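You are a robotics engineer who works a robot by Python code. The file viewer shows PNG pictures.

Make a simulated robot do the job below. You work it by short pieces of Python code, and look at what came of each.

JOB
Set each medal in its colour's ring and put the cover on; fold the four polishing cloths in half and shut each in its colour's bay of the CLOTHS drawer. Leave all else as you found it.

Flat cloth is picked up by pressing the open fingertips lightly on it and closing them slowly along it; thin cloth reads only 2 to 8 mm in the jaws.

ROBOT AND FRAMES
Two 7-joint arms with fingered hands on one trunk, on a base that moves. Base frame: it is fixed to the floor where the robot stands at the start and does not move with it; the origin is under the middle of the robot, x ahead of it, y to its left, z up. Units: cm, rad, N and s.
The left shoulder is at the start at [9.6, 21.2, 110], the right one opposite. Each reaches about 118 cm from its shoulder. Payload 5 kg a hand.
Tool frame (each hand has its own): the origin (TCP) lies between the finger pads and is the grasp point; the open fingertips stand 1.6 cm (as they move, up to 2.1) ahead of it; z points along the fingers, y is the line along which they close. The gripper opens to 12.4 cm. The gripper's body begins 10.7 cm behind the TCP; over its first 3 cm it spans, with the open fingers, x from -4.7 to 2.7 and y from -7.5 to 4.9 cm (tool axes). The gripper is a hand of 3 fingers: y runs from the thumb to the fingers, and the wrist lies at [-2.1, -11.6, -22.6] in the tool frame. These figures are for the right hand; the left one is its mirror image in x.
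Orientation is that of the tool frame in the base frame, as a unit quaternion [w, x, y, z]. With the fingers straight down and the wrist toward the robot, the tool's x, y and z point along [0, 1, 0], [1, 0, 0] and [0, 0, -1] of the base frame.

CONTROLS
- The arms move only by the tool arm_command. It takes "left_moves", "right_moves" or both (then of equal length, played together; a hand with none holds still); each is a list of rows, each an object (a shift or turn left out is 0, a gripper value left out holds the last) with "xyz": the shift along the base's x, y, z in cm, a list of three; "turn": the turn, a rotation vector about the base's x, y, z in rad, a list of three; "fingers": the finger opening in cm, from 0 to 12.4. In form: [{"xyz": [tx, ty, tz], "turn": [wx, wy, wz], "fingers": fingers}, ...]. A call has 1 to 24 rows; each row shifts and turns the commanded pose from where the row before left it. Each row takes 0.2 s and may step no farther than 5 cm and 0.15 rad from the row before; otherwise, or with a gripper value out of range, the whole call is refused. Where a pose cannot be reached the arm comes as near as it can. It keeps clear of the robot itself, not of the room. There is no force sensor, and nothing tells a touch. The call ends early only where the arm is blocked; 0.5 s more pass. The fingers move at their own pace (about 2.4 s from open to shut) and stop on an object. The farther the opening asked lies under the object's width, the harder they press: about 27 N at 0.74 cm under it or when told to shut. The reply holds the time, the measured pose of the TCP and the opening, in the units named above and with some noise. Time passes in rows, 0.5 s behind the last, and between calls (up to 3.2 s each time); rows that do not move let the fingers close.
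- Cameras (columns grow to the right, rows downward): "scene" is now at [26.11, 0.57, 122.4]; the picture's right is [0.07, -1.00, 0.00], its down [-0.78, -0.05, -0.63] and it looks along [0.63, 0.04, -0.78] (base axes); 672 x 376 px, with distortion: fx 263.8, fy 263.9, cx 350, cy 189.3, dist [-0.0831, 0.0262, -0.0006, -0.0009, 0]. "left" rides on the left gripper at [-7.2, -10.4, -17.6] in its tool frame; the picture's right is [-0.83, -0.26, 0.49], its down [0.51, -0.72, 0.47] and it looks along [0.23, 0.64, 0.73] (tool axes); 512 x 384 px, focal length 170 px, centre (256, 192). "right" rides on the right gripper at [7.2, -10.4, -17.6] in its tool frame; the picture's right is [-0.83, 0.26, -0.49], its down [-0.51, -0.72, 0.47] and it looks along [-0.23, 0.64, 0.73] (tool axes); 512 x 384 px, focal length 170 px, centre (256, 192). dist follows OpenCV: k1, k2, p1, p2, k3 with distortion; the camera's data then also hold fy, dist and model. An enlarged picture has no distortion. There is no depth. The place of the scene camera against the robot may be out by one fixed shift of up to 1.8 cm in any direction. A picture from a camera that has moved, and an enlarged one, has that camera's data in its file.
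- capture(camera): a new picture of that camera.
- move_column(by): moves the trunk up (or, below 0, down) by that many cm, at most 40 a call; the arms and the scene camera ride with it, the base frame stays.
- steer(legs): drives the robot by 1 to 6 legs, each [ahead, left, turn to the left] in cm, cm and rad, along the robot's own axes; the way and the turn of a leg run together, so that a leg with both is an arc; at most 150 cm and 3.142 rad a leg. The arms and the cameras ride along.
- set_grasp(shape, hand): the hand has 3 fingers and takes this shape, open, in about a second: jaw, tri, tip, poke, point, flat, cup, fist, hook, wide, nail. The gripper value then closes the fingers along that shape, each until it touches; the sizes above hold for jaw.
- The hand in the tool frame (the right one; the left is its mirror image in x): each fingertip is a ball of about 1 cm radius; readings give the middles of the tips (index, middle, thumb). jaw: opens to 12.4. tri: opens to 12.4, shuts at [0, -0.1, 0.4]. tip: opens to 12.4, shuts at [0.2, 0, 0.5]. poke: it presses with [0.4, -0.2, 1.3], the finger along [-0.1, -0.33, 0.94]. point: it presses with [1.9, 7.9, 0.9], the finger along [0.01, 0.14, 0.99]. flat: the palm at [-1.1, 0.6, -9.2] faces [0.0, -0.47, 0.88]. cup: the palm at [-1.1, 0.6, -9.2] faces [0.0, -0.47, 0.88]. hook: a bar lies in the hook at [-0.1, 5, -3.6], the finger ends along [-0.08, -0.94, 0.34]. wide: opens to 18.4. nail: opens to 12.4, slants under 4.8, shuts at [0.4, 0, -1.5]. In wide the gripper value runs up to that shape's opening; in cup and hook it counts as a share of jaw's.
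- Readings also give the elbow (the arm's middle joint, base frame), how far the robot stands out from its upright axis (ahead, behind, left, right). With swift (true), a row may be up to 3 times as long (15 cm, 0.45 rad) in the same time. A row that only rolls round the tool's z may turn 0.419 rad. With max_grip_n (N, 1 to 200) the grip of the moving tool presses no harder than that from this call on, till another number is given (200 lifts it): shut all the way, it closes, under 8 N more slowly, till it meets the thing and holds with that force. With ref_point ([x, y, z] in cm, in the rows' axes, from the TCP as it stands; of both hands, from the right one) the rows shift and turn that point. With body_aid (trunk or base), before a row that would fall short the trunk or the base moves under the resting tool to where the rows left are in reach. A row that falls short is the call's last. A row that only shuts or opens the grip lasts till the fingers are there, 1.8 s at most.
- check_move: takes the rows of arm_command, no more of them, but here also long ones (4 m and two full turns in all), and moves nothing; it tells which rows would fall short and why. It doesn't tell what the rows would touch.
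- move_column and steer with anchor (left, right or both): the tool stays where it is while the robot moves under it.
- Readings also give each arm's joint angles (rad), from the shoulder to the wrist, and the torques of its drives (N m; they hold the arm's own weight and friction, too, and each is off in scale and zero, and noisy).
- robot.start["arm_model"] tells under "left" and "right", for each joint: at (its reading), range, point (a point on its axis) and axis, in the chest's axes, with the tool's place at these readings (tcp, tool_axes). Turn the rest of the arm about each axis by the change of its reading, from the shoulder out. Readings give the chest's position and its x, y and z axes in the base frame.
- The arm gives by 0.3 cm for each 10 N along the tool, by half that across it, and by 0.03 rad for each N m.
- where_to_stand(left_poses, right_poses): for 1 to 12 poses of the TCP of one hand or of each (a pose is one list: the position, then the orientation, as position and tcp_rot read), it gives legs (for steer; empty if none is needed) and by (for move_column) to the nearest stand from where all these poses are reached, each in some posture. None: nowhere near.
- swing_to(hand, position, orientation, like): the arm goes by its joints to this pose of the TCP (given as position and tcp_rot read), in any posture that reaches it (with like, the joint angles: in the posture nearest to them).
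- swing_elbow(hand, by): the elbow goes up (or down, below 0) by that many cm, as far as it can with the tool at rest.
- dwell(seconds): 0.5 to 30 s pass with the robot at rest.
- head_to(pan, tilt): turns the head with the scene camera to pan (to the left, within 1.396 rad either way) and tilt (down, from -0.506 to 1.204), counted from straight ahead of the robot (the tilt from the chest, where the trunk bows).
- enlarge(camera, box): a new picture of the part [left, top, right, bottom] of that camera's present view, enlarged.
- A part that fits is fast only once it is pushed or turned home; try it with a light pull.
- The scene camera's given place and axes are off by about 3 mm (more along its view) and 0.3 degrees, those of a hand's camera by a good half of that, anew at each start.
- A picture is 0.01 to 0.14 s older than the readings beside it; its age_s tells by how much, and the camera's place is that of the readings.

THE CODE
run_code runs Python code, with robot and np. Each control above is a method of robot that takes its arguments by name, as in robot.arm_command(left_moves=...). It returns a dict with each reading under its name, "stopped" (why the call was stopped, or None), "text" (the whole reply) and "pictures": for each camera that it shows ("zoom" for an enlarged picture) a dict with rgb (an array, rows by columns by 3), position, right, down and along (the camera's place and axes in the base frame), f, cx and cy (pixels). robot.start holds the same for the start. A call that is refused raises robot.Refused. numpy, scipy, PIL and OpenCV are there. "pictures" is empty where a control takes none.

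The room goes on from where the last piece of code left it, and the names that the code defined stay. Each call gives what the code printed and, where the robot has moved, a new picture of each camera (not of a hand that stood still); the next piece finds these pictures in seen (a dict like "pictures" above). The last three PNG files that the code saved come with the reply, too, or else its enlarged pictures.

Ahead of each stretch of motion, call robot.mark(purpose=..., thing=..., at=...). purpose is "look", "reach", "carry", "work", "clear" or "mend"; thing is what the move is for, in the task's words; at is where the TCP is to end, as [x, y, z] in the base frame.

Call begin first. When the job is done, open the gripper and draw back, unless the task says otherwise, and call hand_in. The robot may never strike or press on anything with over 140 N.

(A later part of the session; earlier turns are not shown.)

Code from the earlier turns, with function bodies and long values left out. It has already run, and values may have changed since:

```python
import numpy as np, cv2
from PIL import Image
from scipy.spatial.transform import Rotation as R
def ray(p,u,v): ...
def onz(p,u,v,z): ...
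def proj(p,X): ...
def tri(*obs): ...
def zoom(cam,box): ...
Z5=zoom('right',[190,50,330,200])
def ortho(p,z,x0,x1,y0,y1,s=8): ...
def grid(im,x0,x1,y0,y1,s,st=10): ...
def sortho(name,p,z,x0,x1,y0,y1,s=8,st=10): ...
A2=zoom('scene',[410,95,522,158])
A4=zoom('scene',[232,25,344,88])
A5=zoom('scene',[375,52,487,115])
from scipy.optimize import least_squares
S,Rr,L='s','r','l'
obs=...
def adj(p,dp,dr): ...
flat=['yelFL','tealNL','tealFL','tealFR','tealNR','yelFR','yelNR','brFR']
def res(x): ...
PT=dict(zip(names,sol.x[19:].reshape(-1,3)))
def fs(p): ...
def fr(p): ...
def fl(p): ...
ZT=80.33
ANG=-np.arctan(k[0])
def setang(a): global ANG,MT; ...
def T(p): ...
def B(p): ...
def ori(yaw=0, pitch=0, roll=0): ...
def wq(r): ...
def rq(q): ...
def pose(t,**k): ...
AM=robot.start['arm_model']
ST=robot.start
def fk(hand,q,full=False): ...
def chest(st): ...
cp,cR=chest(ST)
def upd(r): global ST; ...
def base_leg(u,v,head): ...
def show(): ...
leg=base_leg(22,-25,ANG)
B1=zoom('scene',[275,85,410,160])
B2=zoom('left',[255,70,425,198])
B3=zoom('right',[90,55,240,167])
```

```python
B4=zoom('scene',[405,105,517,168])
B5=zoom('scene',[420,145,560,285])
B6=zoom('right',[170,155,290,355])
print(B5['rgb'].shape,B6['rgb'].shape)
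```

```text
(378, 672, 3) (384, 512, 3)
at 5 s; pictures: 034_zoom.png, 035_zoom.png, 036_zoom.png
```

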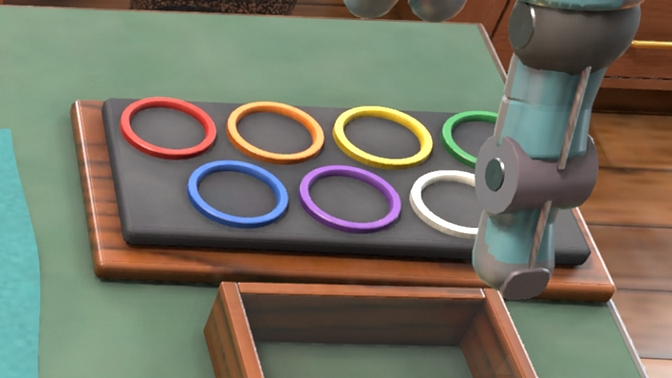

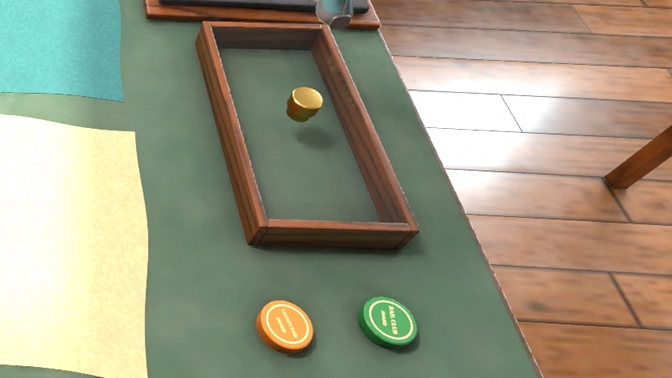

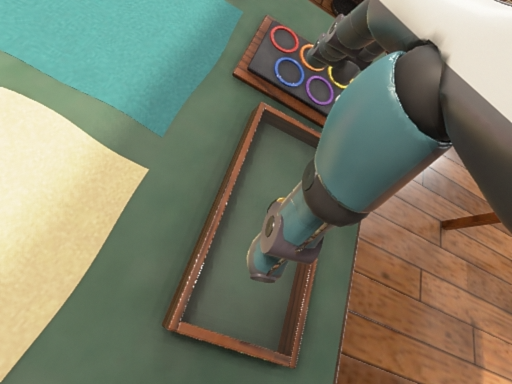

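```python
OB={}
def add(n,k,st,p,u,v): OB.setdefault(n,[]).append((k,st,p,u,v))
for n in obs:
    for k,p,u,v in obs[n]: add(n,k,0,p,u,v)
add('m_blue',S,0,A4,143.5,212.5)
add('m_green',S,0,A2,364.5,151)
for n,a,b,c in [('m_purple',(67.5,124.5),(61.5,313.5),(58,55.5)),('m_blue',(186.5,134.5),(141,271),(154,125)),('m_red',(301,140),(219,224.5),(240.5,183.5)),('m_yellow',(448,133.5),(317,151.5),(352,244)),('m_white',(601.5,145.5),(447,77),(446.5,311)),
  ('tealFL',(281,188),(235,264),(202,206)),('brFR',(257,191),(220,279),(180,196))]:
    add(n,S,1,B1,*a);add(n,L,1,B2,*b);add(n,Rr,1,B3,*c)
add('tealFR',S,1,B1,653,202);add('tealFR',Rr,1,B3,453,363)
for n,a in dict(r_red=(168.5,126),r_orange=(276,130.5),r_yellow=(383.5,135),r_blue=(238.5,191.5),r_purple=(351,196.5),covFLt=(221,283),covFRt=(497,289)).items():add(n,S,1,B4,*a)
for n,a in dict(m_orange=(287.5,324),m_green=(391,320),tealNR=(124,101),yelFR=(135,131),covNLb=(248,243),covNRt=(420,231),covNLt=(261,226),knob=(307,97.5)).items():add(n,S,1,B5,*a)
for n,a in dict(r_red=(284.5,39),r_blue=(290,71),r_purple=(320.5,89.5),tealNR=(163,135),yelFR=(149,170),covNLb=(163,327),covFLt=(261,102),covNRt=(296,367),baseNLb=(233,75)).items():add(n,Rr,1,B6,*a)
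add('knob',S,0,A5,308,111);add('knob',Rr,0,Z5,266,172);add('covNRt',S,0,A5,558,257);add('covNLt',S,0,A5,315,311)
HEAD={0:0.002,1:0.388}
def cadj(p,k,c,head,sp=None):
    # c: mount shift(3), mount turn(3) in camera axes, [scene shift in robot axes]
    Cm=np.array([p['right'],p['down'],p['along']]).T
    q=dict(p);pos=np.array(p['position'],float)+Cm@c[:3]
    if k==S: pos=pos+R.from_rotvec([0,0,head]).apply(c[6:9])
    Cn=Cm@R.from_rotvec(c[3:6]).as_matrix()
    if sp is not None:
        M=R.from_rotvec([0,0,sp[2]]).as_matrix();o=np.array([28,-15,0]);pos=M@(pos-o)+o+[sp[0],sp[1],0];Cn=M@Cn
    q['position']=pos;q['right'],q['down'],q['along']=Cn.T
    return q
def bundle():
    global PT,CAL,ZT,SP0
    nm=list(OB);X0=np.array([tri(*[o[2:] for o in OB[n]])[0] if n not in PT else PT[n] for n in nm])
    def res(x):
        c={S:x[:9],Rr:x[9:15],L:x[15:21]};sp=x[21:24];zt=x[24];zm=x[25];zr=x[26];X=x[27:].reshape(-1,3);r=[];cache={}
        for n,Xi in zip(nm,X):
            for k,st,p,u,v in OB[n]:
                if id(p) not in cache:cache[id(p)]=cadj(p,k,c[k],HEAD[st],sp if st==0 else None)
                r+=list((proj(cache[id(p)],Xi)[0]-[u,v])/1.5)
            if n in flat:r.append((Xi[2]-zt-0.1)/0.1)
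            if n.endswith('Lb'):r.append((Xi[2]-zt)/0.1)
            if n.startswith('m_'):r.append((Xi[2]-zm)/0.02)
            if n.startswith('r_'):r.append((Xi[2]-zr)/0.02)
        r+=list(c[S][:3]/0.25)+list(c[S][3:6]/0.004)+list(c[S][6:]/1.0)
        for k in(Rr,L):r+=list(c[k][:3]/0.15)+list(c[k][3:]/0.003)
        r+=list(sp/[0.2,0.2,0.003])
        return np.array(r)
    sol=least_squares(res,np.r_[np.zeros(24),80.3,81.5,83,X0.ravel()],loss='soft_l1')
    x=sol.x;CAL={S:x[:9],Rr:x[9:15],L:x[15:21]};SP0=x[21:24];ZT=x[24]
    PT=dict(zip(nm,x[27:].reshape(-1,3)))
    print({k:v.round(4) for k,v in CAL.items()},SP0.round(4),x[24:27].round(2),np.sqrt(np.mean(sol.fun**2)))
bundle()
for n in PT:print(n,T(PT[n]).round(2))
```

```text
{'s': array([ 7.5000e-03,  1.4800e-02,  4.6200e-02,  2.7000e-03,  9.0000e-04,
        2.3000e-03,  3.0790e-01, -1.1100e-01, -1.0143e+00]), 'r': array([ 0.0958,  0.1407, -0.0841,  0.0025, -0.0015,  0.0016]), 'l': array([-1.199e-01, -1.430e-02,  1.689e-01, -1.000e-04, -7.200e-03,
       -1.000e-04])} [-0.0291 -0.0767  0.0014] [79.92 81.11 82.57] 0.5327801338334613
yelFL [ 88.12 -13.39  79.99]
tealNL [ 90.88 -12.75  80.07]
tealFL [116.06 -12.7   79.98]
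tealFR [116.27 -37.5   80.01]
tealNR [ 91.07 -37.48  80.02]
yelFR [ 87.07 -38.29  80.  ]
yelNR [ 61.86 -37.    80.01]
brFR [115.64 -11.01  79.97]
r_red [113.66 -45.61  82.57]
r_orange [113.64 -51.42  82.57]
r_yellow [113.61 -57.23  82.57]
r_green [113.62 -63.09  82.57]
r_blue [108.23 -48.52  82.57]
r_purple [108.22 -54.34  82.57]
r_white [108.21 -60.13  82.57]
covNLb [ 74.92 -47.15  79.98]
covFLb [100.51 -46.38  79.9 ]
covFLt [100.29 -46.2   83.28]
covFRt [100.54 -59.52  83.39]
baseNLb [104.04 -41.3   79.99]
m_orange [ 67.22 -48.25  81.11]
m_white [120.72 -34.24  81.11]
m_yellow [121.34 -23.7   81.11]
m_red [119.96 -13.61  81.11]
hL [ 58.84 -21.95  71.19]
hR [ 58.95 -30.69  70.92]
hL0 [ 61.66 -21.75  71.07]
hR0 [ 61.61 -30.78  71.1 ]
m_blue [120.1   -5.64  81.11]
m_green [ 68.11 -56.68  81.11]
m_purple [120.78   2.92  81.11]
covNRt [ 75.45 -60.59  83.12]
covNLt [ 74.83 -47.14  83.27]
knob [ 87.7  -53.23  85.62]
at 5 s; pictures: none, as the robot has not moved
```

```python
from scipy.interpolate import PchipInterpolator
from scipy.spatial.transform import Slerp
CMD={}
def sync(h=None):
    for hh in([h] if h else ['left','right']):
        CMD[hh]=[T(ST[hh+'_position']),rq(ST[hh+'_tcp_rot']),CMD[hh][2] if hh in CMD else ST[hh+'_grip_width']]
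sync()
def _path(h,wps):
    P=[CMD[h][0]];Q=[CMD[h][1]];F=[CMD[h][2]]
    for w in wps:
        w=list(w)+[None]*(3-len(w))
        P.append(np.array(w[0],float) if w[0] is not None else P[-1]);Q.append(w[1] if w[1] is not None else Q[-1]);F.append(w[2] if w[2] is not None else F[-1])
    seg=[max(np.linalg.norm(P[i+1]-P[i])/5,(Q[i+1]*Q[i].inv()).magnitude()/0.15,abs(F[i+1]-F[i])/1.6,1e-3) for i in range(len(P)-1)]
    s=np.r_[0,np.cumsum(seg)]
    pf=PchipInterpolator(s,np.array(P)) if len(P)>2 else (lambda t:np.array([np.interp(t,s,np.array(P)[:,i]) for i in range(3)]).T)
    sl=Slerp(s,R.concatenate(Q));t=np.linspace(0,s[-1],400);t[-1]=s[-1]
    pp=pf(t);qq=sl(t);ff=np.interp(t,s,F)
    e=np.maximum.reduce([np.linalg.norm(np.diff(pp,axis=0),axis=1)/5,(qq[1:]*qq[:-1].inv()).magnitude()/0.15,np.abs(np.diff(ff))/1.6,np.full(399,1e-9)])
    e=np.r_[0,np.cumsum(e)]
    def at(fr):
        tt=np.clip(np.interp(fr*e[-1],e,t),0,s[-1]);return pf(tt),sl(tt),np.interp(tt,s,F)
    return at,e[-1]
def prof(n):
    v=np.array([min(1,(i+1)/2.2,(n-i)/2.6) for i in range(n)]);return np.cumsum(v)/v.sum(),v.sum()/v.max()
def rows(left=None,right=None,speed=0.92,n=None):
    ps={h:_path(h,w) for h,w in(('left',left),('right',right)) if w}
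    E=max(p[1] for p in ps.values())/speed
    if n is None:
        n=1
        while prof(n)[1]<E:n+=1
    fr=prof(n)[0];out={};end={}
    for h,(at,_) in ps.items():
        pp,qq,ff=at(fr);p0,q0,f0=CMD[h];rs=[]
        for i in range(n):
            row={'xyz':[float(a) for a in B(pp[i]-p0)],'turn':[float(a) for a in (qq[i]*q0.inv()).as_rotvec()]}
            if abs(ff[i]-f0)>1e-6:row['fingers']=float(np.clip(ff[i],0,12.4))
            rs.append(row);p0,q0,f0=pp[i],qq[i],ff[i]
        out[h+'_moves']=rs;end[h]=[p0,q0,f0]
    return out,end
def go(left=None,right=None,speed=0.92,n=None,quiet=False,**kw):
    out,end=rows(left,right,speed,n);N=len(next(iter(out.values())))
    k=int(np.ceil(N/24));c=int(np.ceil(N/k))
    for i in range(0,N,c):
        r=upd(robot.arm_command(**{a:b[i:i+c] for a,b in out.items()},**kw))
        if r['stopped']:
            print(r['text']);sync();raise RuntimeError('stopped')
    CMD.update(end)
    for h in end:
        err=T(ST[h+'_position'])-end[h][0]
        if not quiet:print(h,N,'rows ->',T(ST[h+'_position']).round(2),'err',err.round(2),T((rq(ST[h+'_tcp_rot'])*end[h][1].inv()).as_rotvec()).round(3),'w',ST[h+'_grip_width'],'elb',T(ST[h+'_elbow']).round(0))
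    return r
def chk(left=None,right=None):
    out={}
    for h,w in(('left',left),('right',right)):
        if not w:continue
        p0,q0,_=CMD[h];rs=[]
        for x in w:
            p=np.array(x[0],float);q=x[1] if len(x)>1 and x[1] is not None else q0
            rs.append({'xyz':[float(a) for a in B(p-p0)],'turn':[float(a) for a in(q*q0.inv()).as_rotvec()]});p0,q0=p,q
        print(h,robot.check_move(**{h+'_moves':rs})['text'].split('\n')[0])
def grip(left=None,right=None,**kw):
    a={}
    for h,f in(('left',left),('right',right)):
        if f is not None:a[h+'_moves']=[{'fingers':float(f)}];CMD[h][2]=f
    r=upd(robot.arm_command(**a,**kw))
    for h in a:h=h[:-6];print(h,'w',ST[h+'_grip_width'],ST[h+'_fingertips'],T(ST[h+'_position']).round(2))
def mark(purpose,thing,t): robot.mark(purpose=purpose,thing=thing,at=[float(a) for a in B(t)])
def cal(p,cam): return cadj(p,cam[0],CAL[cam[0]],ST['robot x, y, heading'][2])
def zoomat(cam,t,half=40):
    p=robot.capture(camera=cam)['pictures'][cam];u,v=proj(cal(p,cam),B(t))[0]
    H,W=p['rgb'].shape[:2];hw=half*W/H;u=np.clip(u,hw,W-hw);v=np.clip(v,half,H-half)
    return cal(zoom(cam,[round(u-hw),round(v-half),round(u+hw),round(v+half)]),cam)
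def tortho(p,z,u0,u1,v0,v1,s):
    us=u1-np.arange(int((u1-u0)*s))/s;vs=v1-np.arange(int((v1-v0)*s))/s
    U,V=np.meshgrid(us,vs,indexing='ij');Pp=np.stack([U.ravel(),V.ravel(),np.full(U.size,z)],1)@MT.T
    uv=proj(p,Pp).astype(np.float32);uv[((Pp-p['position'])@p['along'])<1]=-10
    return cv2.remap(np.ascontiguousarray(p['rgb']),uv[:,0].reshape(U.shape),uv[:,1].reshape(U.shape),cv2.INTER_CUBIC)
def tsave(name,p,z,u0,u1,v0,v1,s=8,st=5):
    Image.fromarray(grid(tortho(p,z,u0,u1,v0,v1,s),u0,u1,v0,v1,s,st)).save(name)
O=ori()
chk(left=[([120.8,2.9,88],O),([120.8,2.9,81.8],),([116,-5,90],),([108.2,-54.3,90],),([108.2,-54.3,84],),([113.7,-45.6,84],)])
mark('reach','purple medal',[120.8,2.9,82])
go(left=[([120.8,2.9,87],O,6.5)])
print(ST['left_fingertips'])
C1=zoomat('left',[120.8,2.9,81.1],32)
```

```text
left left hand would fall short: row 4, 5, 6 (row 4: the arm would meet the other arm; short by 8.0 cm and 0.0 rad; another posture of the arm reaches the last pose; with body_aid the robot looks for a place from which the rows are in reach)
left 8 rows -> [120.91   2.81  86.74] err [ 0.11 -0.09 -0.26] [-0.003  0.005  0.001] w 6.1 elb [67. 13. 98.]
[[-0.85, 3.9, 0.44], [1.49, 4.22, 0.51], [-0.05, -3.78, 0.37]]
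at 7 s; pictures: scene, left, 040_zoom.png
```

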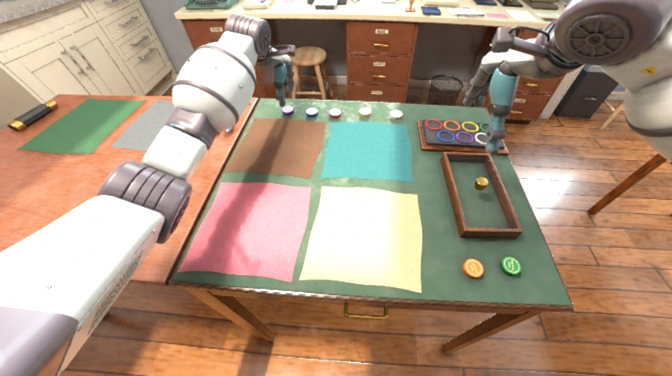

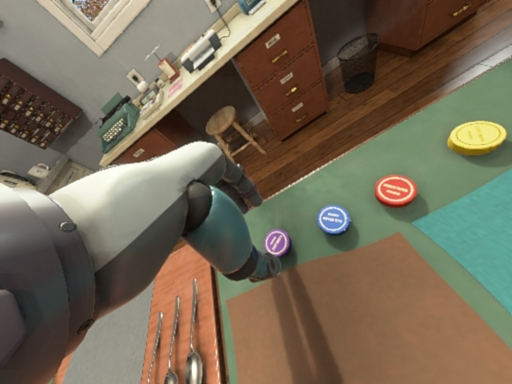

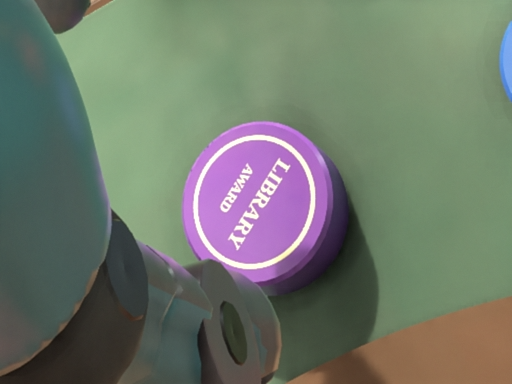

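```python
from scipy.ndimage import map_coordinates,gaussian_filter
from scipy.optimize import minimize
def circ(c,r,z,n=180):
    a=np.linspace(0,2*np.pi,n,endpoint=False);return np.stack([c[0]+r*np.cos(a),c[1]+r*np.sin(a),np.full(n,z)],1)@MT.T
def samp(im,p,X):
    uv=proj(p,X);return map_coordinates(im,[uv[:,1],uv[:,0]],order=1,mode='nearest')
def fitmedal(p,c0,z,r0=1.58,rng=0.9,fixr=False):
    g=p['rgb'].astype(float);g=gaussian_filter(g.min(2)*0.5+g.mean(2)*0.5,1.0)
    def sc(x):
        r=r0 if fixr else x[2]
        a=samp(g,p,circ(x,r,z));b=np.maximum(samp(g,p,circ(x,r+0.15,z)),samp(g,p,circ(x,r-0.15,z)))
        return -np.mean(np.tanh((a-b)/60))
    best=min(([c0[0]+i,c0[1]+j,r0] for i in np.arange(-rng,rng+.01,.06) for j in np.arange(-rng,rng+.01,.06)),key=sc)
    s=minimize(sc,best,method='Nelder-Mead',options={'initial_simplex':np.vstack([best,best+np.eye(3)*0.04])})
    return s.x.round(3),round(-s.fun,2)
def draw(name,p,items):
    im=np.ascontiguousarray(p['rgb']).copy()
    for c,r,z in items:
        for u,v in proj(p,circ(c,r,z,60)):cv2.circle(im,(int(round(u)),int(round(v))),1,(255,0,0) ,-1)
    Image.fromarray(im).save(name)
ZM=81.15
C2=zoomat('left',[120.1,-5.6,81.1],32);C3=zoomat('left',[120,-13.6,81.1],32);C4=zoomat('left',[121.3,-23.7,81.1],32)
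for p,n in((C1,'purple'),(C2,'blue'),(C3,'red'),(C4,'yellow')):
    f=fitmedal(p,T(PT['m_'+n]),ZM);print(n,f,T(PT['m_'+n]).round(2))
f=fitmedal(C1,[120.8,2.9],ZM)[0]
draw('o1.png',C1,[(f,f[2],ZM),(f,2.0,ZM),(f,2.0,ZM-1.2)])
C5=zoomat('scene',[120.8,2.9,84],32)
```

```text
purple (array([120.658,   3.042,   1.567]), np.float64(0.92)) [120.78   2.92  81.11]
blue (array([120.048,  -5.526,   1.563]), np.float64(0.91)) [120.1   -5.64  81.11]
red (array([119.882, -13.525,   1.561]), np.float64(0.94)) [119.96 -13.61  81.11]
yellow (array([121.633, -23.356,   1.516]), np.float64(-0.03)) [121.34 -23.7   81.11]
at 7 s; pictures: o1.png
```

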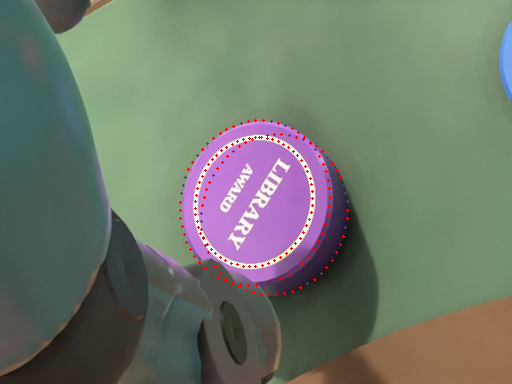

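```python
chk(right=[([67.2,-48.1,87],O),([67.2,-48.1,81.5],),([68.1,-56.6,81.5],)])
ZT=79.95;ZG=81.45
e=T(ST['left_position'])-CMD['left'][0]
tg=np.array([120.56,2.9,ZG])
mark('reach','purple medal',tg)
go(left=[(tg-e+[0,0,0.15],O,6.0)],right=[([67.2,-48.1,87],O,6.5)])
print(ST['left_fingertips'],ST['left_joint torques'])
C1=zoomat('left',[120.66,3.04,81.1],32)
C5=zoomat('scene',[120.8,2.9,82],32)
D1=zoomat('right',[67.2,-48.25,81.1],32)
```

```text
right right hand would fall short: row 1, 2, 3 (row 1: joint 4 at its end (1 is at the shoulder); short by 10.0 cm and 0.0 rad; another posture of the arm reaches the last pose; with body_aid the robot looks for a place from which the rows are in reach)
left 8 rows -> [120.7    2.98  83.51] err [ 0.24 -0.01  1.65] [-0.003  0.001  0.001] w 6.23 elb [66. 13. 97.]
right 8 rows -> [ 74.94 -47.28  93.07] err [7.74 0.82 6.07] [0.005 0.003 0.004] w 9.12 elb [ 44. -89. 109.]
[[-0.74, 4.11, 0.51], [1.53, 4.09, 0.53], [0.06, -4.16, 0.4]] [53.88, 7.9, 8.97, 10.17, -0.11, 0.88, 0.02]
at 8 s; pictures: scene, right, left, 053_zoom.png, 055_zoom.png, 057_zoom.png
```

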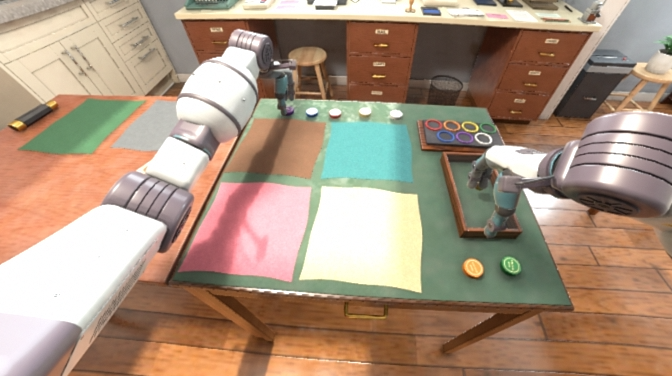

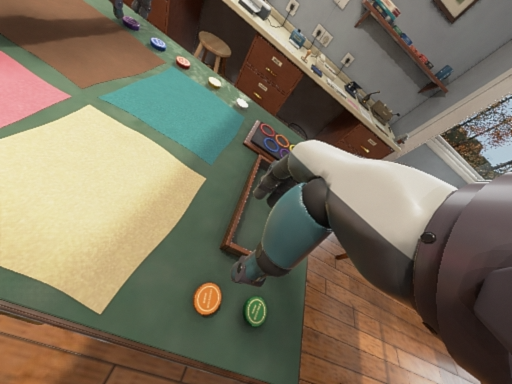

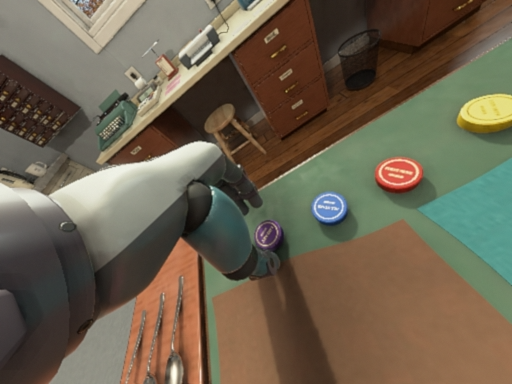

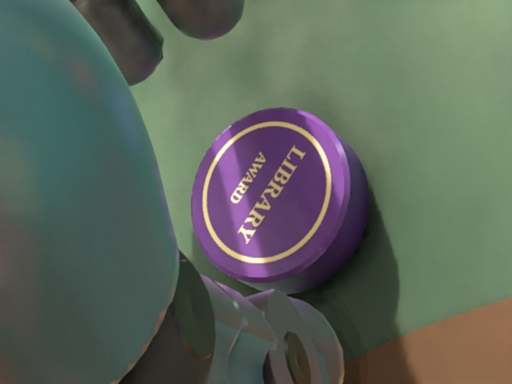

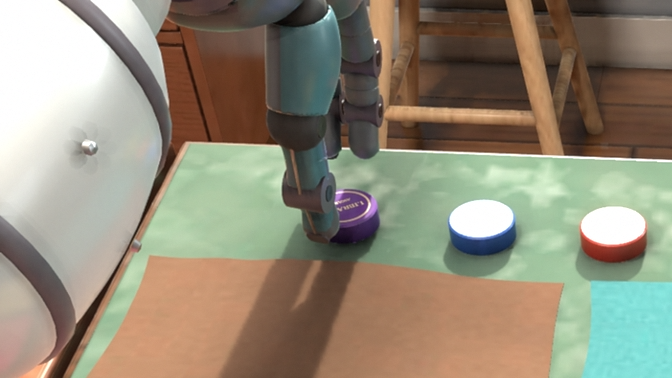

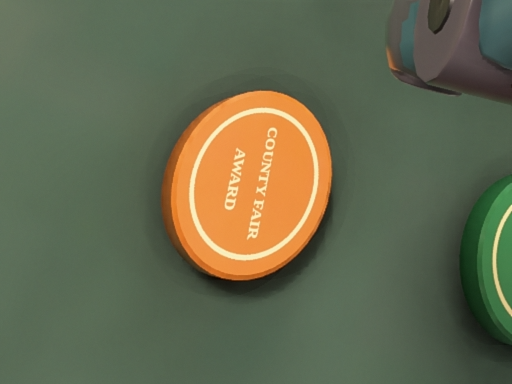

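```python
print(ST['text'][:600])
def go(left=None,right=None,speed=0.92,n=None,quiet=False,check=True,**kw):
    out,end=rows(left,right,speed,n);N=len(next(iter(out.values())))
    k=int(np.ceil(N/24));c=int(np.ceil(N/k))
    for i in range(0,N,c):
        part={a:b[i:i+c] for a,b in out.items()}
        if check:
            t=robot.check_move(**part)['text']
            if 'short' in t:
                print('NOT RUN',i,t)
                if i:sync()
                raise RuntimeError('out of reach')
        r=upd(robot.arm_command(**part,**kw))
        if r['stopped'] or 'short' in r['text']:
            print(r['text']);sync();raise RuntimeError('stopped')
    CMD.update(end)
    for h in end:
        err=T(ST[h+'_position'])-end[h][0]
        if not quiet:print(h,N,'rows ->',T(ST[h+'_position']).round(2),'err',err.round(2),T((rq(ST[h+'_tcp_rot'])*end[h][1].inv()).as_rotvec()).round(3),'w',ST[h+'_grip_width'],'elb',T(ST[h+'_elbow']).round(0))
    return r
sync();CMD['left'][2]=6.2;CMD['right'][2]=9.1
for yaw in(0.5,0.7,0.9,1.1,1.3):
    print(yaw);chk(right=[([73,-47.5,90],ori(yaw*0.7)),([67.2,-48.1,86],ori(yaw)),([67.2,-48.1,81.5],),([68.1,-56.6,81.5],)])
print(fitmedal(C1,[120.66,3.04],ZM),fitmedal(D1,[67.2,-48.25],ZM))
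print(robot.check_move(left_moves=[{'xyz':[0,0,0]}])['text'],ST['left_position'])
```

```text
time_s: 8.1
left_position: [111.03, 47.42, 83.51]
left_tcp_rot: [0.001, 0.561, 0.828, -0.001]
left_grip_width: 6.23
left_shape: jaw
left_fingertips: [[-0.74, 4.11, 0.51], [1.53, 4.09, 0.53], [0.06, -4.16, 0.4]]
left_joint angles: [1.436, 0.368, -0.489, 1.086, 0.485, -1.218, 0.236]
left_joint torques: [53.88, 7.9, 8.97, 10.17, -0.11, 0.88, 0.02]
left_elbow: [57.04, 36.4, 96.82]
right_position: [87.11, -16.2, 93.07]
right_tcp_rot: [-0.003, 0.56, 0.829, 0.0]
right_grip_width: 9.12
right_shape: jaw
right_fingertips: [[0.82, 5.32, 0.52], [-1.41, 5.39, 0.51], [-0.04, -5.48, 0.45]]
right_joint angles
0.5
right right hand would fall short: row 2 (row 2: joint 4 at its end (1 is at the shoulder); short by 5.5 cm and 0.105 rad; another posture of the arm reaches the last pose; with body_aid the robot looks for a place from which the rows are in reach)
0.7
right every row is in reach
0.9
right right hand would fall short: row 4 (row 4: joint 3, 7 at its end (1 is at the shoulder); short by 5.5 cm and 0.0 rad; another posture of the arm reaches the last pose; with body_aid the robot looks for a place from which the rows are in reach)
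1.1
right right hand would fall short: row 2, 3, 4 (row 2: joint 7 at its end (1 is at the shoulder); short by 4.6 cm and 0.209 rad; another posture of the arm reaches the last pose; with body_aid the robot looks for a place from which the rows are in reach)
1.3
right right hand would fall short: row 2, 3, 4 (row 2: joint 7 at its end (1 is at the shoulder); short by 7.2 cm and 0.419 rad; another posture of the arm reaches the last pose; with body_aid the robot looks for a place from which the rows are in reach)
(array([120.639,   2.799,   1.559]), np.float64(0.83)) (array([ 67.354, -48.152,   1.551]), np.float64(0.91))
every row is in reach
left fingertips at the last pose, as now bent (base frame): [[115.1, 48.1, 82.9], [114.2, 50.3, 82.9], [107.1, 45.8, 83.0]] [111.03, 47.42, 83.51]
at 8 s; pictures: scene
```

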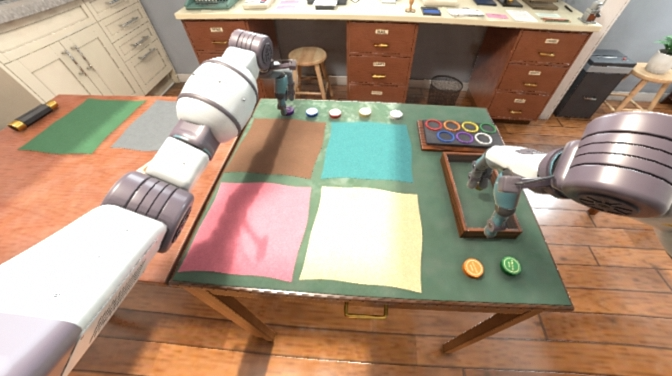

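```python
for i in range(4):
    rr=robot.capture(camera='left');p=zoomat('left',[120.66,3.04,81.1],32)
    print(T(rr['left_position']).round(2) if 'left_position' in rr else rr.keys(),rr.get('left_tcp_rot'),T(p['position']).round(2),p['along'].round(4),fitmedal(p,[120.66,2.9],ZM,rng=0.4))
```

```text
dict_keys(['stopped', 'text', 'taken', 'pictures']) None [110.42  -4.28 101.1 ] [ 0.5069  0.4583 -0.73  ] (array([120.618,   2.786,   1.559]), np.float64(0.83))
dict_keys(['stopped', 'text', 'taken', 'pictures']) None [110.42  -4.28 101.1 ] [ 0.5069  0.4583 -0.73  ] (array([120.618,   2.786,   1.559]), np.float64(0.83))
dict_keys(['stopped', 'text', 'taken', 'pictures']) None [110.42  -4.28 101.1 ] [ 0.5069  0.4583 -0.73  ] (array([120.618,   2.786,   1.559]), np.float64(0.81))
dict_keys(['stopped', 'text', 'taken', 'pictures']) None [110.42  -4.28 101.1 ] [ 0.5069  0.4583 -0.73  ] (array([120.618,   2.786,   1.559]), np.float64(0.83))
at 8 s; pictures: 071_zoom.png, 074_zoom.png, 077_zoom.png
```

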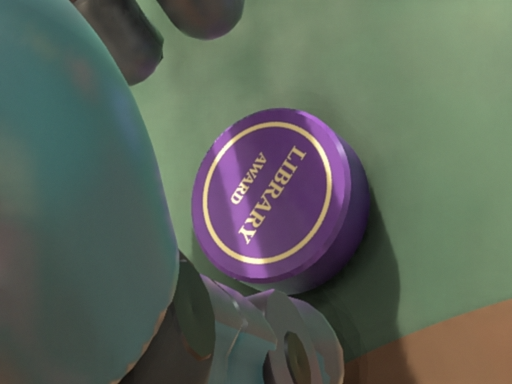

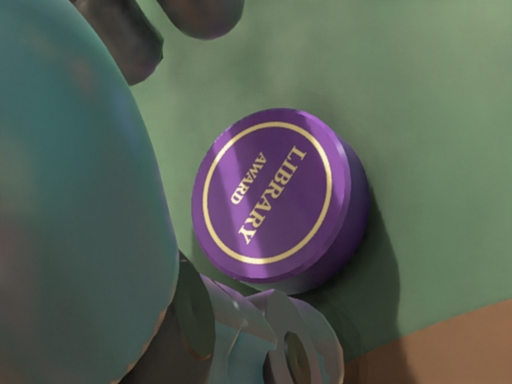

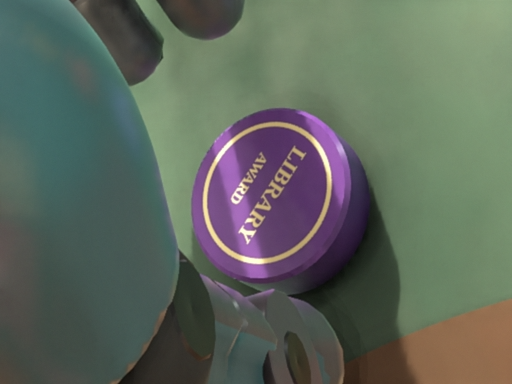

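```python
tg=np.array([120.54,2.68,ZG]);mark('reach','purple medal',tg)
go(left=[(tg,O,5.6)],n=3)
print(ST['left_joint torques'])
grip(left=0,max_grip_n=10)
print(ST['left_joint torques'])
C1=zoomat('left',[120.66,2.8,81.1],32);C5=zoomat('scene',[120.8,2.9,82],32)
print(fitmedal(C1,[120.66,2.8],ZM,rng=0.6))
```

```text
left 3 rows -> [120.67   2.62  81.63] err [ 0.13 -0.06  0.18] [-0.002 -0.001  0.001] w 5.66 elb [66. 12. 96.]
[49.02, 7.28, 7.16, 10.16, 0.18, 0.37, 0.01]
left w 4.6 [[-0.78, 3.27, 0.48], [1.5, 3.11, 0.5], [0.02, -3.48, 0.48]] [120.69   2.6   81.66]
[50.18, 7.44, 6.5, 9.02, 0.06, 0.48, -0.08]
(array([120.632,   2.894,   1.553]), np.float64(0.61))
at 10 s; pictures: scene, right, left, 082_zoom.png, 084_zoom.png
```

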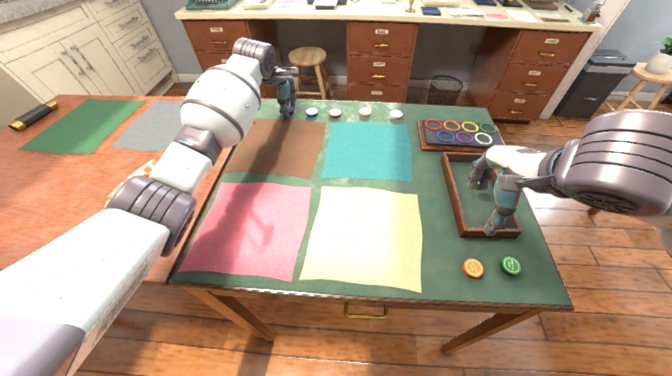

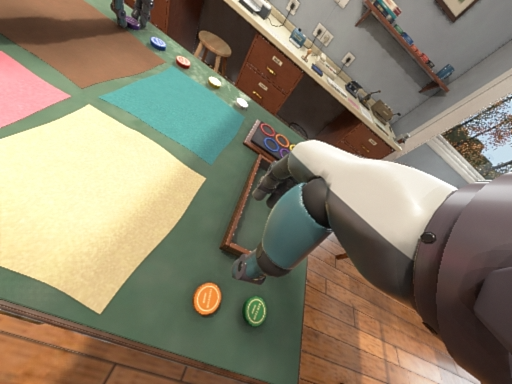

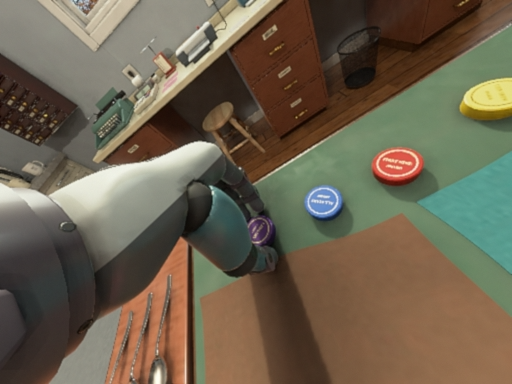

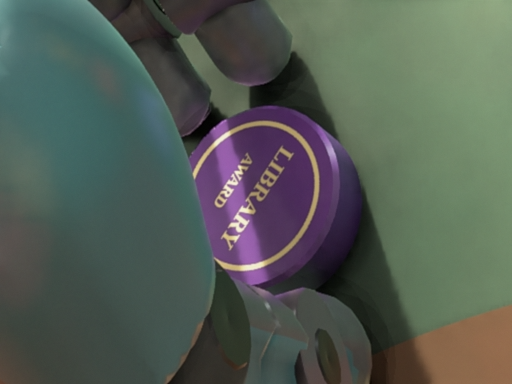

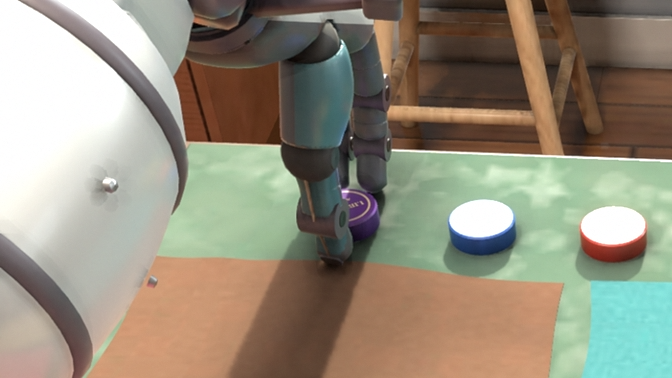

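```python
print(ST['text'][:420])
r=robot.check_move(left_moves=[{'xyz':[0,0,0]}]);print(r['text'],r.keys())
C1=zoomat('left',[120.66,2.8,81.1],32);D1=zoomat('right',[120.8,2.9,82],32)
```

```text
time_s: 9.9
left_position: [111.17, 47.06, 81.66]
left_tcp_rot: [0.002, 0.561, 0.828, -0.001]
left_grip_width: 4.6
left_shape: jaw
left_fingertips: [[-0.78, 3.27, 0.48], [1.5, 3.11, 0.5], [0.02, -3.48, 0.48]]
left_joint angles: [1.419, 0.36, -0.49, 1.072, 0.475, -1.19, 0.237]
left_joint torques: [50.18, 7.44, 6.5, 9.02, 0.06, 0.48, -0.08]
left_elbow: [57.05, 35.91, 95.95]
right_position: [87.14, -16.32, 93.16]
right_
every row is in reach
left fingertips at the last pose, as now bent (base frame): [[114.3, 47.5, 80.8], [113.3, 49.6, 80.8], [107.7, 45.7, 80.9]] dict_keys(['stopped', 'text', 'every row is in reach', 'left fingertips at the last pose, as now bent (base frame)', 'pictures'])
at 10 s; pictures: scene, 088_zoom.png, 090_zoom.png
```

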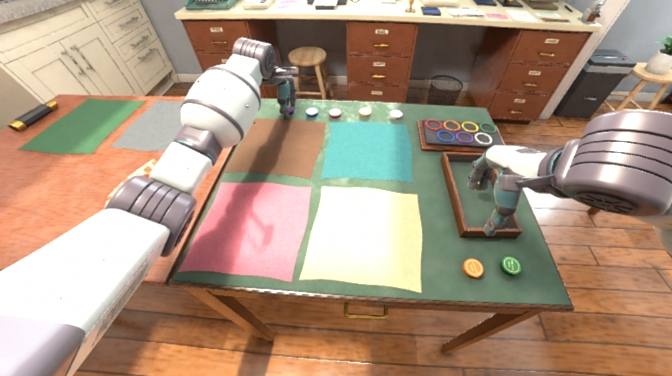

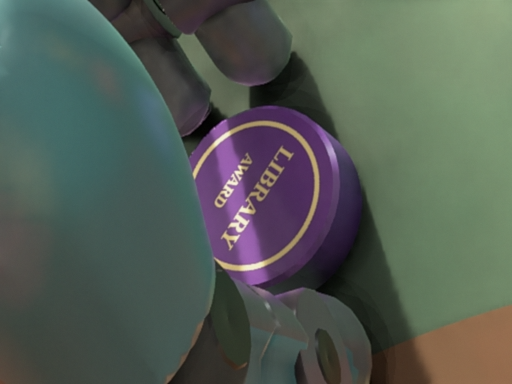

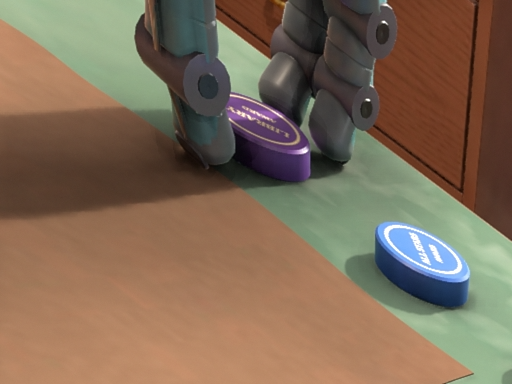

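```python
CMD['left'][2]=0
go(left=[(CMD['left'][0]+[0,0,0.33],)],n=1)
print(ST['left_joint torques'],ST['left_fingertips'])
if ST['left_grip_width']>4.0: grip(left=0,max_grip_n=14)
C1=zoomat('left',[120.66,2.8,81.1],32);D1=zoomat('right',[120.8,2.9,82],32)
```

```text
left 1 rows -> [120.58   2.56  81.74] err [ 0.04 -0.12 -0.04] [-0.004  0.002  0.001] w 2.86 elb [66. 12. 96.]
[54.05, 8.16, 8.0, 11.08, -0.1, 0.95, -0.02] [[-0.79, 2.34, 0.62], [1.54, 2.23, 0.44], [0.0, -2.93, 0.45]]
at 11 s; pictures: scene, left, 095_zoom.png, 097_zoom.png
```

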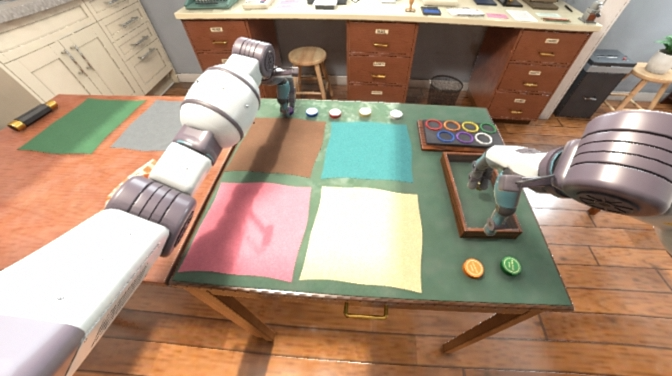

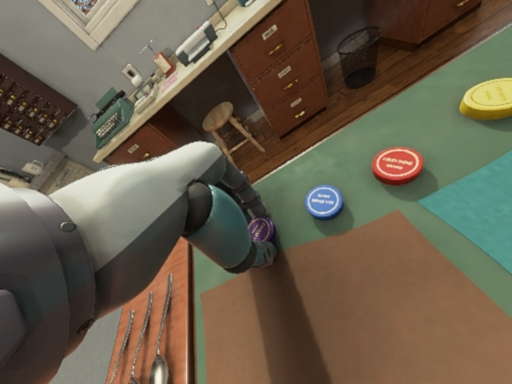

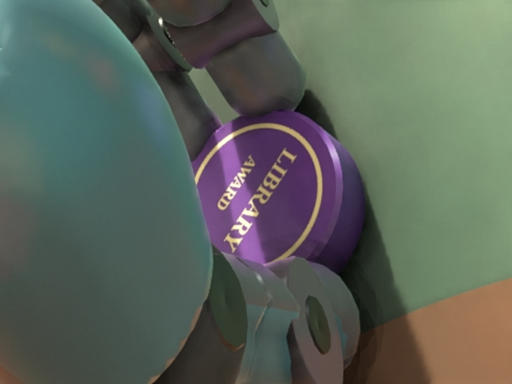

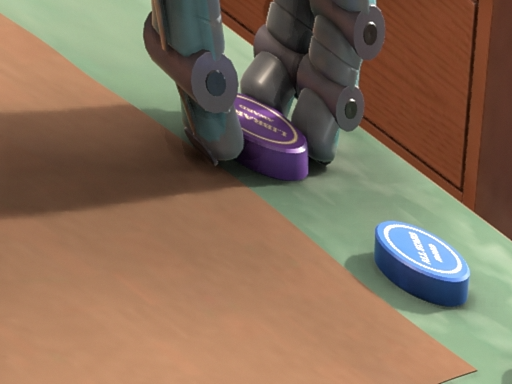

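```python
mark('carry','purple medal',[108.2,-54.3,84])
go(left=[(CMD['left'][0]+[0,0,1.5],),([119.5,0.5,86.5],)],n=5)
print(ST['left_fingertips'])
tp=T(ST['left_position'])
C1=zoomat('left',tp+[0,0,-0.5],32);D1=zoomat('right',tp,32)
```

```text
left 5 rows -> [119.44   0.28  86.42] err [-0.06 -0.22 -0.08] [-0.001  0.002  0.001] w 2.81 elb [67. 12. 97.]
[[-0.91, 2.22, 0.54], [1.54, 2.26, 0.36], [-0.06, -2.95, 0.41]]
at 12 s; pictures: scene, left, 102_zoom.png, 104_zoom.png
```

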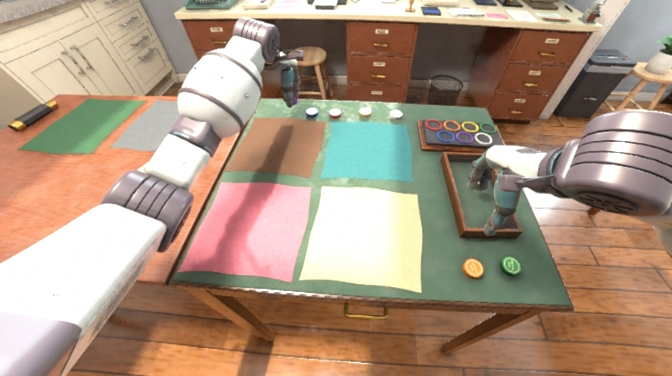

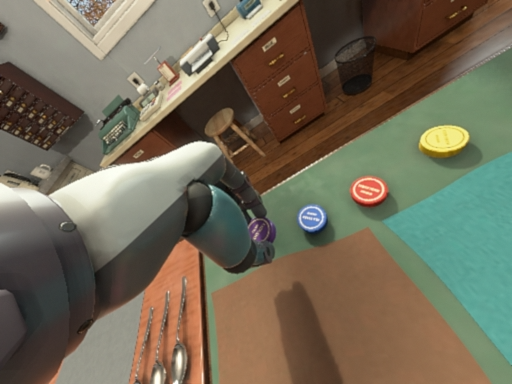

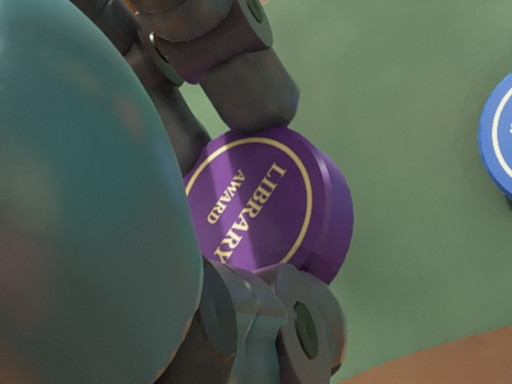

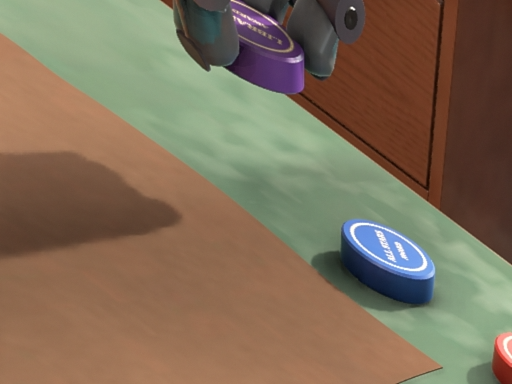

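```python
def circ3(c,tilt,r,dz=0,n=180):
    a=np.linspace(0,2*np.pi,n,endpoint=False);M=R.from_rotvec([tilt[0],tilt[1],0]).as_matrix()
    return (np.stack([r*np.cos(a),r*np.sin(a),np.full(n,dz)],1)@M.T+c)@MT.T
def fit3(ps,c0,r=1.56,zprior=None,tilts=((0,0),(0.2,0),(-0.2,0),(0,0.2),(0,-0.2))):
    gs=[gaussian_filter(p['rgb'].astype(float).min(2)*0.3+p['rgb'].astype(float).mean(2)*0.3+p['rgb'][:,:,1]*0.4,1.0) for p in ps]
    def sc(x,k=1):
        s=0
        for g,p in zip(gs,ps):
            a=samp(g,p,circ3(x[:3],x[3:],r));b=np.maximum(samp(g,p,circ3(x[:3],x[3:],r+0.15)),samp(g,p,circ3(x[:3],x[3:],r-0.15)))
            s-=np.mean(np.tanh(np.maximum(a-b,0)/70))
        if zprior is not None:s+=0.02*((x[2]-zprior[0])/zprior[1])**2
        return s
    res=[]
    for t in tilts:
        cands=[np.array([c0[0]+i,c0[1]+j,c0[2],*t]) for i in np.arange(-.7,.71,.07) for j in np.arange(-.7,.71,.07)]
        b=min(cands,key=sc)
        s=minimize(sc,b,method='Nelder-Mead',options={'initial_simplex':np.vstack([b,b+np.diag([.06,.06,.1,.06,.06])]),'maxiter':600});res.append((s.fun,s.x))
    res.sort(key=lambda a:a[0]);return res[0][1].round(3),round(-res[0][0],3)
def draw3(name,p,x,extra=()):
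    im=np.ascontiguousarray(p['rgb']).copy()
    for X in [circ3(x[:3],x[3:],1.56,0,50),circ3(x[:3],x[3:],1.95,-0.1,50),circ3(x[:3],x[3:],1.95,-1.15,50)]+list(extra):
        for u,v in proj(p,X):cv2.circle(im,(int(round(u)),int(round(v))),1,(0,255,0),-1)
    Image.fromarray(im).save(name)
x,s=fit3([C1,D1],tp+[0,0.25,-0.65]);print(x,s,x[:3]-tp)
x1,s=fit3([C1],tp+[0,0.25,-0.65]);print(x1,s,x1[:3]-tp)
draw3('o1.png',C1,x1);draw3('o2.png',D1,x1)
chk(left=[([116,-15,88.5],O),([110,-44,88.5],),([108.2,-54.5,86.5],),([108.2,-54.5,84],)])
```

```text
[ 1.19335e+02  7.45000e-01  8.57560e+01  1.60000e-02 -1.80000e-02] 0.502 [-0.10023991  0.46810988 -0.664     ]
[ 1.20446e+02  1.39600e+00  8.38830e+01  1.16000e-01 -1.62000e-01] 0.486 [ 1.01076009  1.11910988 -2.537     ]
left every row is in reach
at 12 s; pictures: scene, o1.png, o2.png
```

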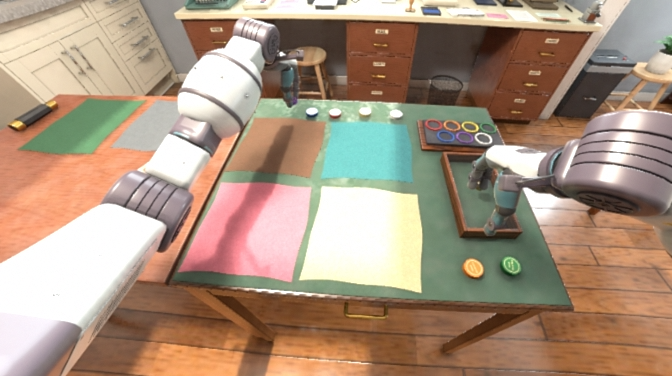

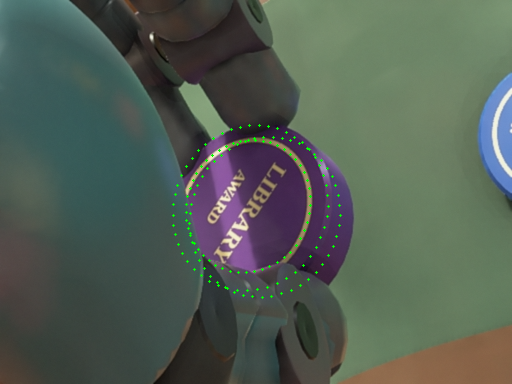

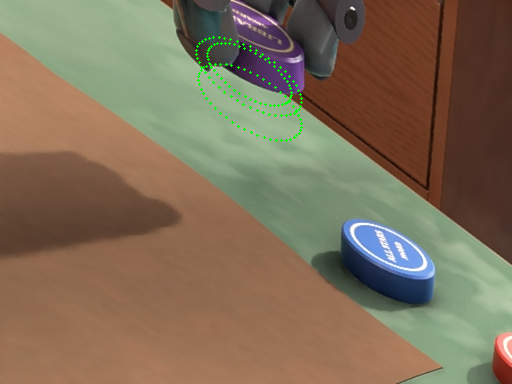

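```python
draw3('o1.png',C1,x)
go(left=[([116,-15,88.5],O),([110.5,-44,88.5],),([108.3,-54.75,86.3],)])
print(ST['left_fingertips'])
tp=T(ST['left_position'])
C1=zoomat('left',tp+[0,0,-1.5],36);C5=zoomat('scene',tp+[0,0,-1.5],32)
Image.fromarray(C1['rgb']).save('o2.png');Image.fromarray(C5['rgb']).save('o3.png')
```

```text
left 14 rows -> [108.43 -54.99  86.06] err [ 0.13 -0.24 -0.24] [ 0.003  0.002 -0.005] w 2.81 elb [ 73. -16. 108.]
[[-0.91, 2.22, 0.54], [1.54, 2.26, 0.36], [-0.06, -2.95, 0.41]]
at 15 s; pictures: scene, left, o1.png, o2.png, o3.png
```

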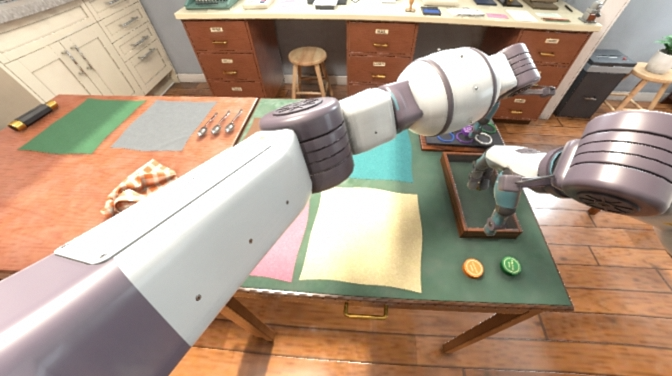

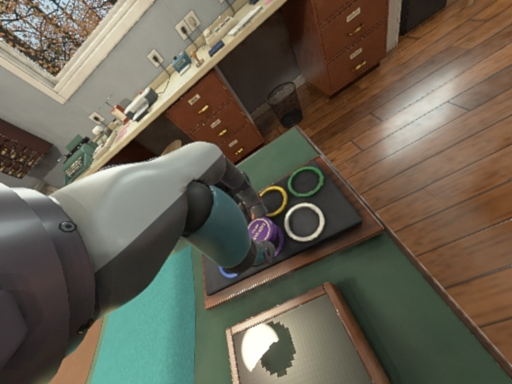

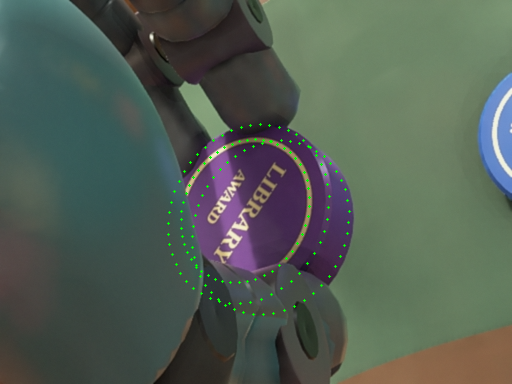

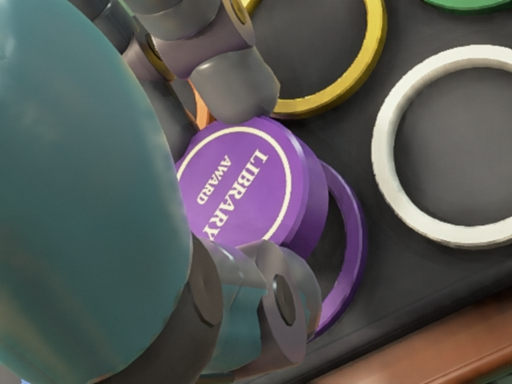

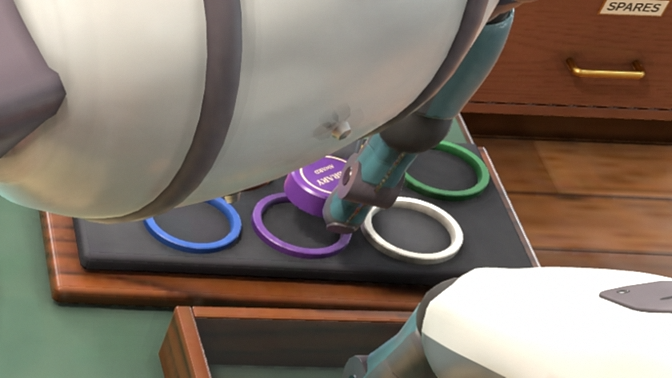

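```python
C2=zoomat('left',[109.5,-58,82.5],50)
tsave('o1.png',C2,82.55,101,119,-68,-48,40,2)
D2=zoomat('right',[108,-54,84],32)
x,s=fit3([C1,C5],tp+[-0.1,0.47,-0.66],zprior=(tp[2]-0.66,0.2));print(x,s,x[:3]-tp)
draw3('o2.png',C5,x);draw3('o3.png',C1,x)
```

```text
[ 1.0820e+02 -5.4710e+01  8.5691e+01  4.0000e-02  4.7000e-02] 0.695 [-0.22867169  0.28227177 -0.369     ]
at 15 s; pictures: o1.png, o2.png, o3.png
```

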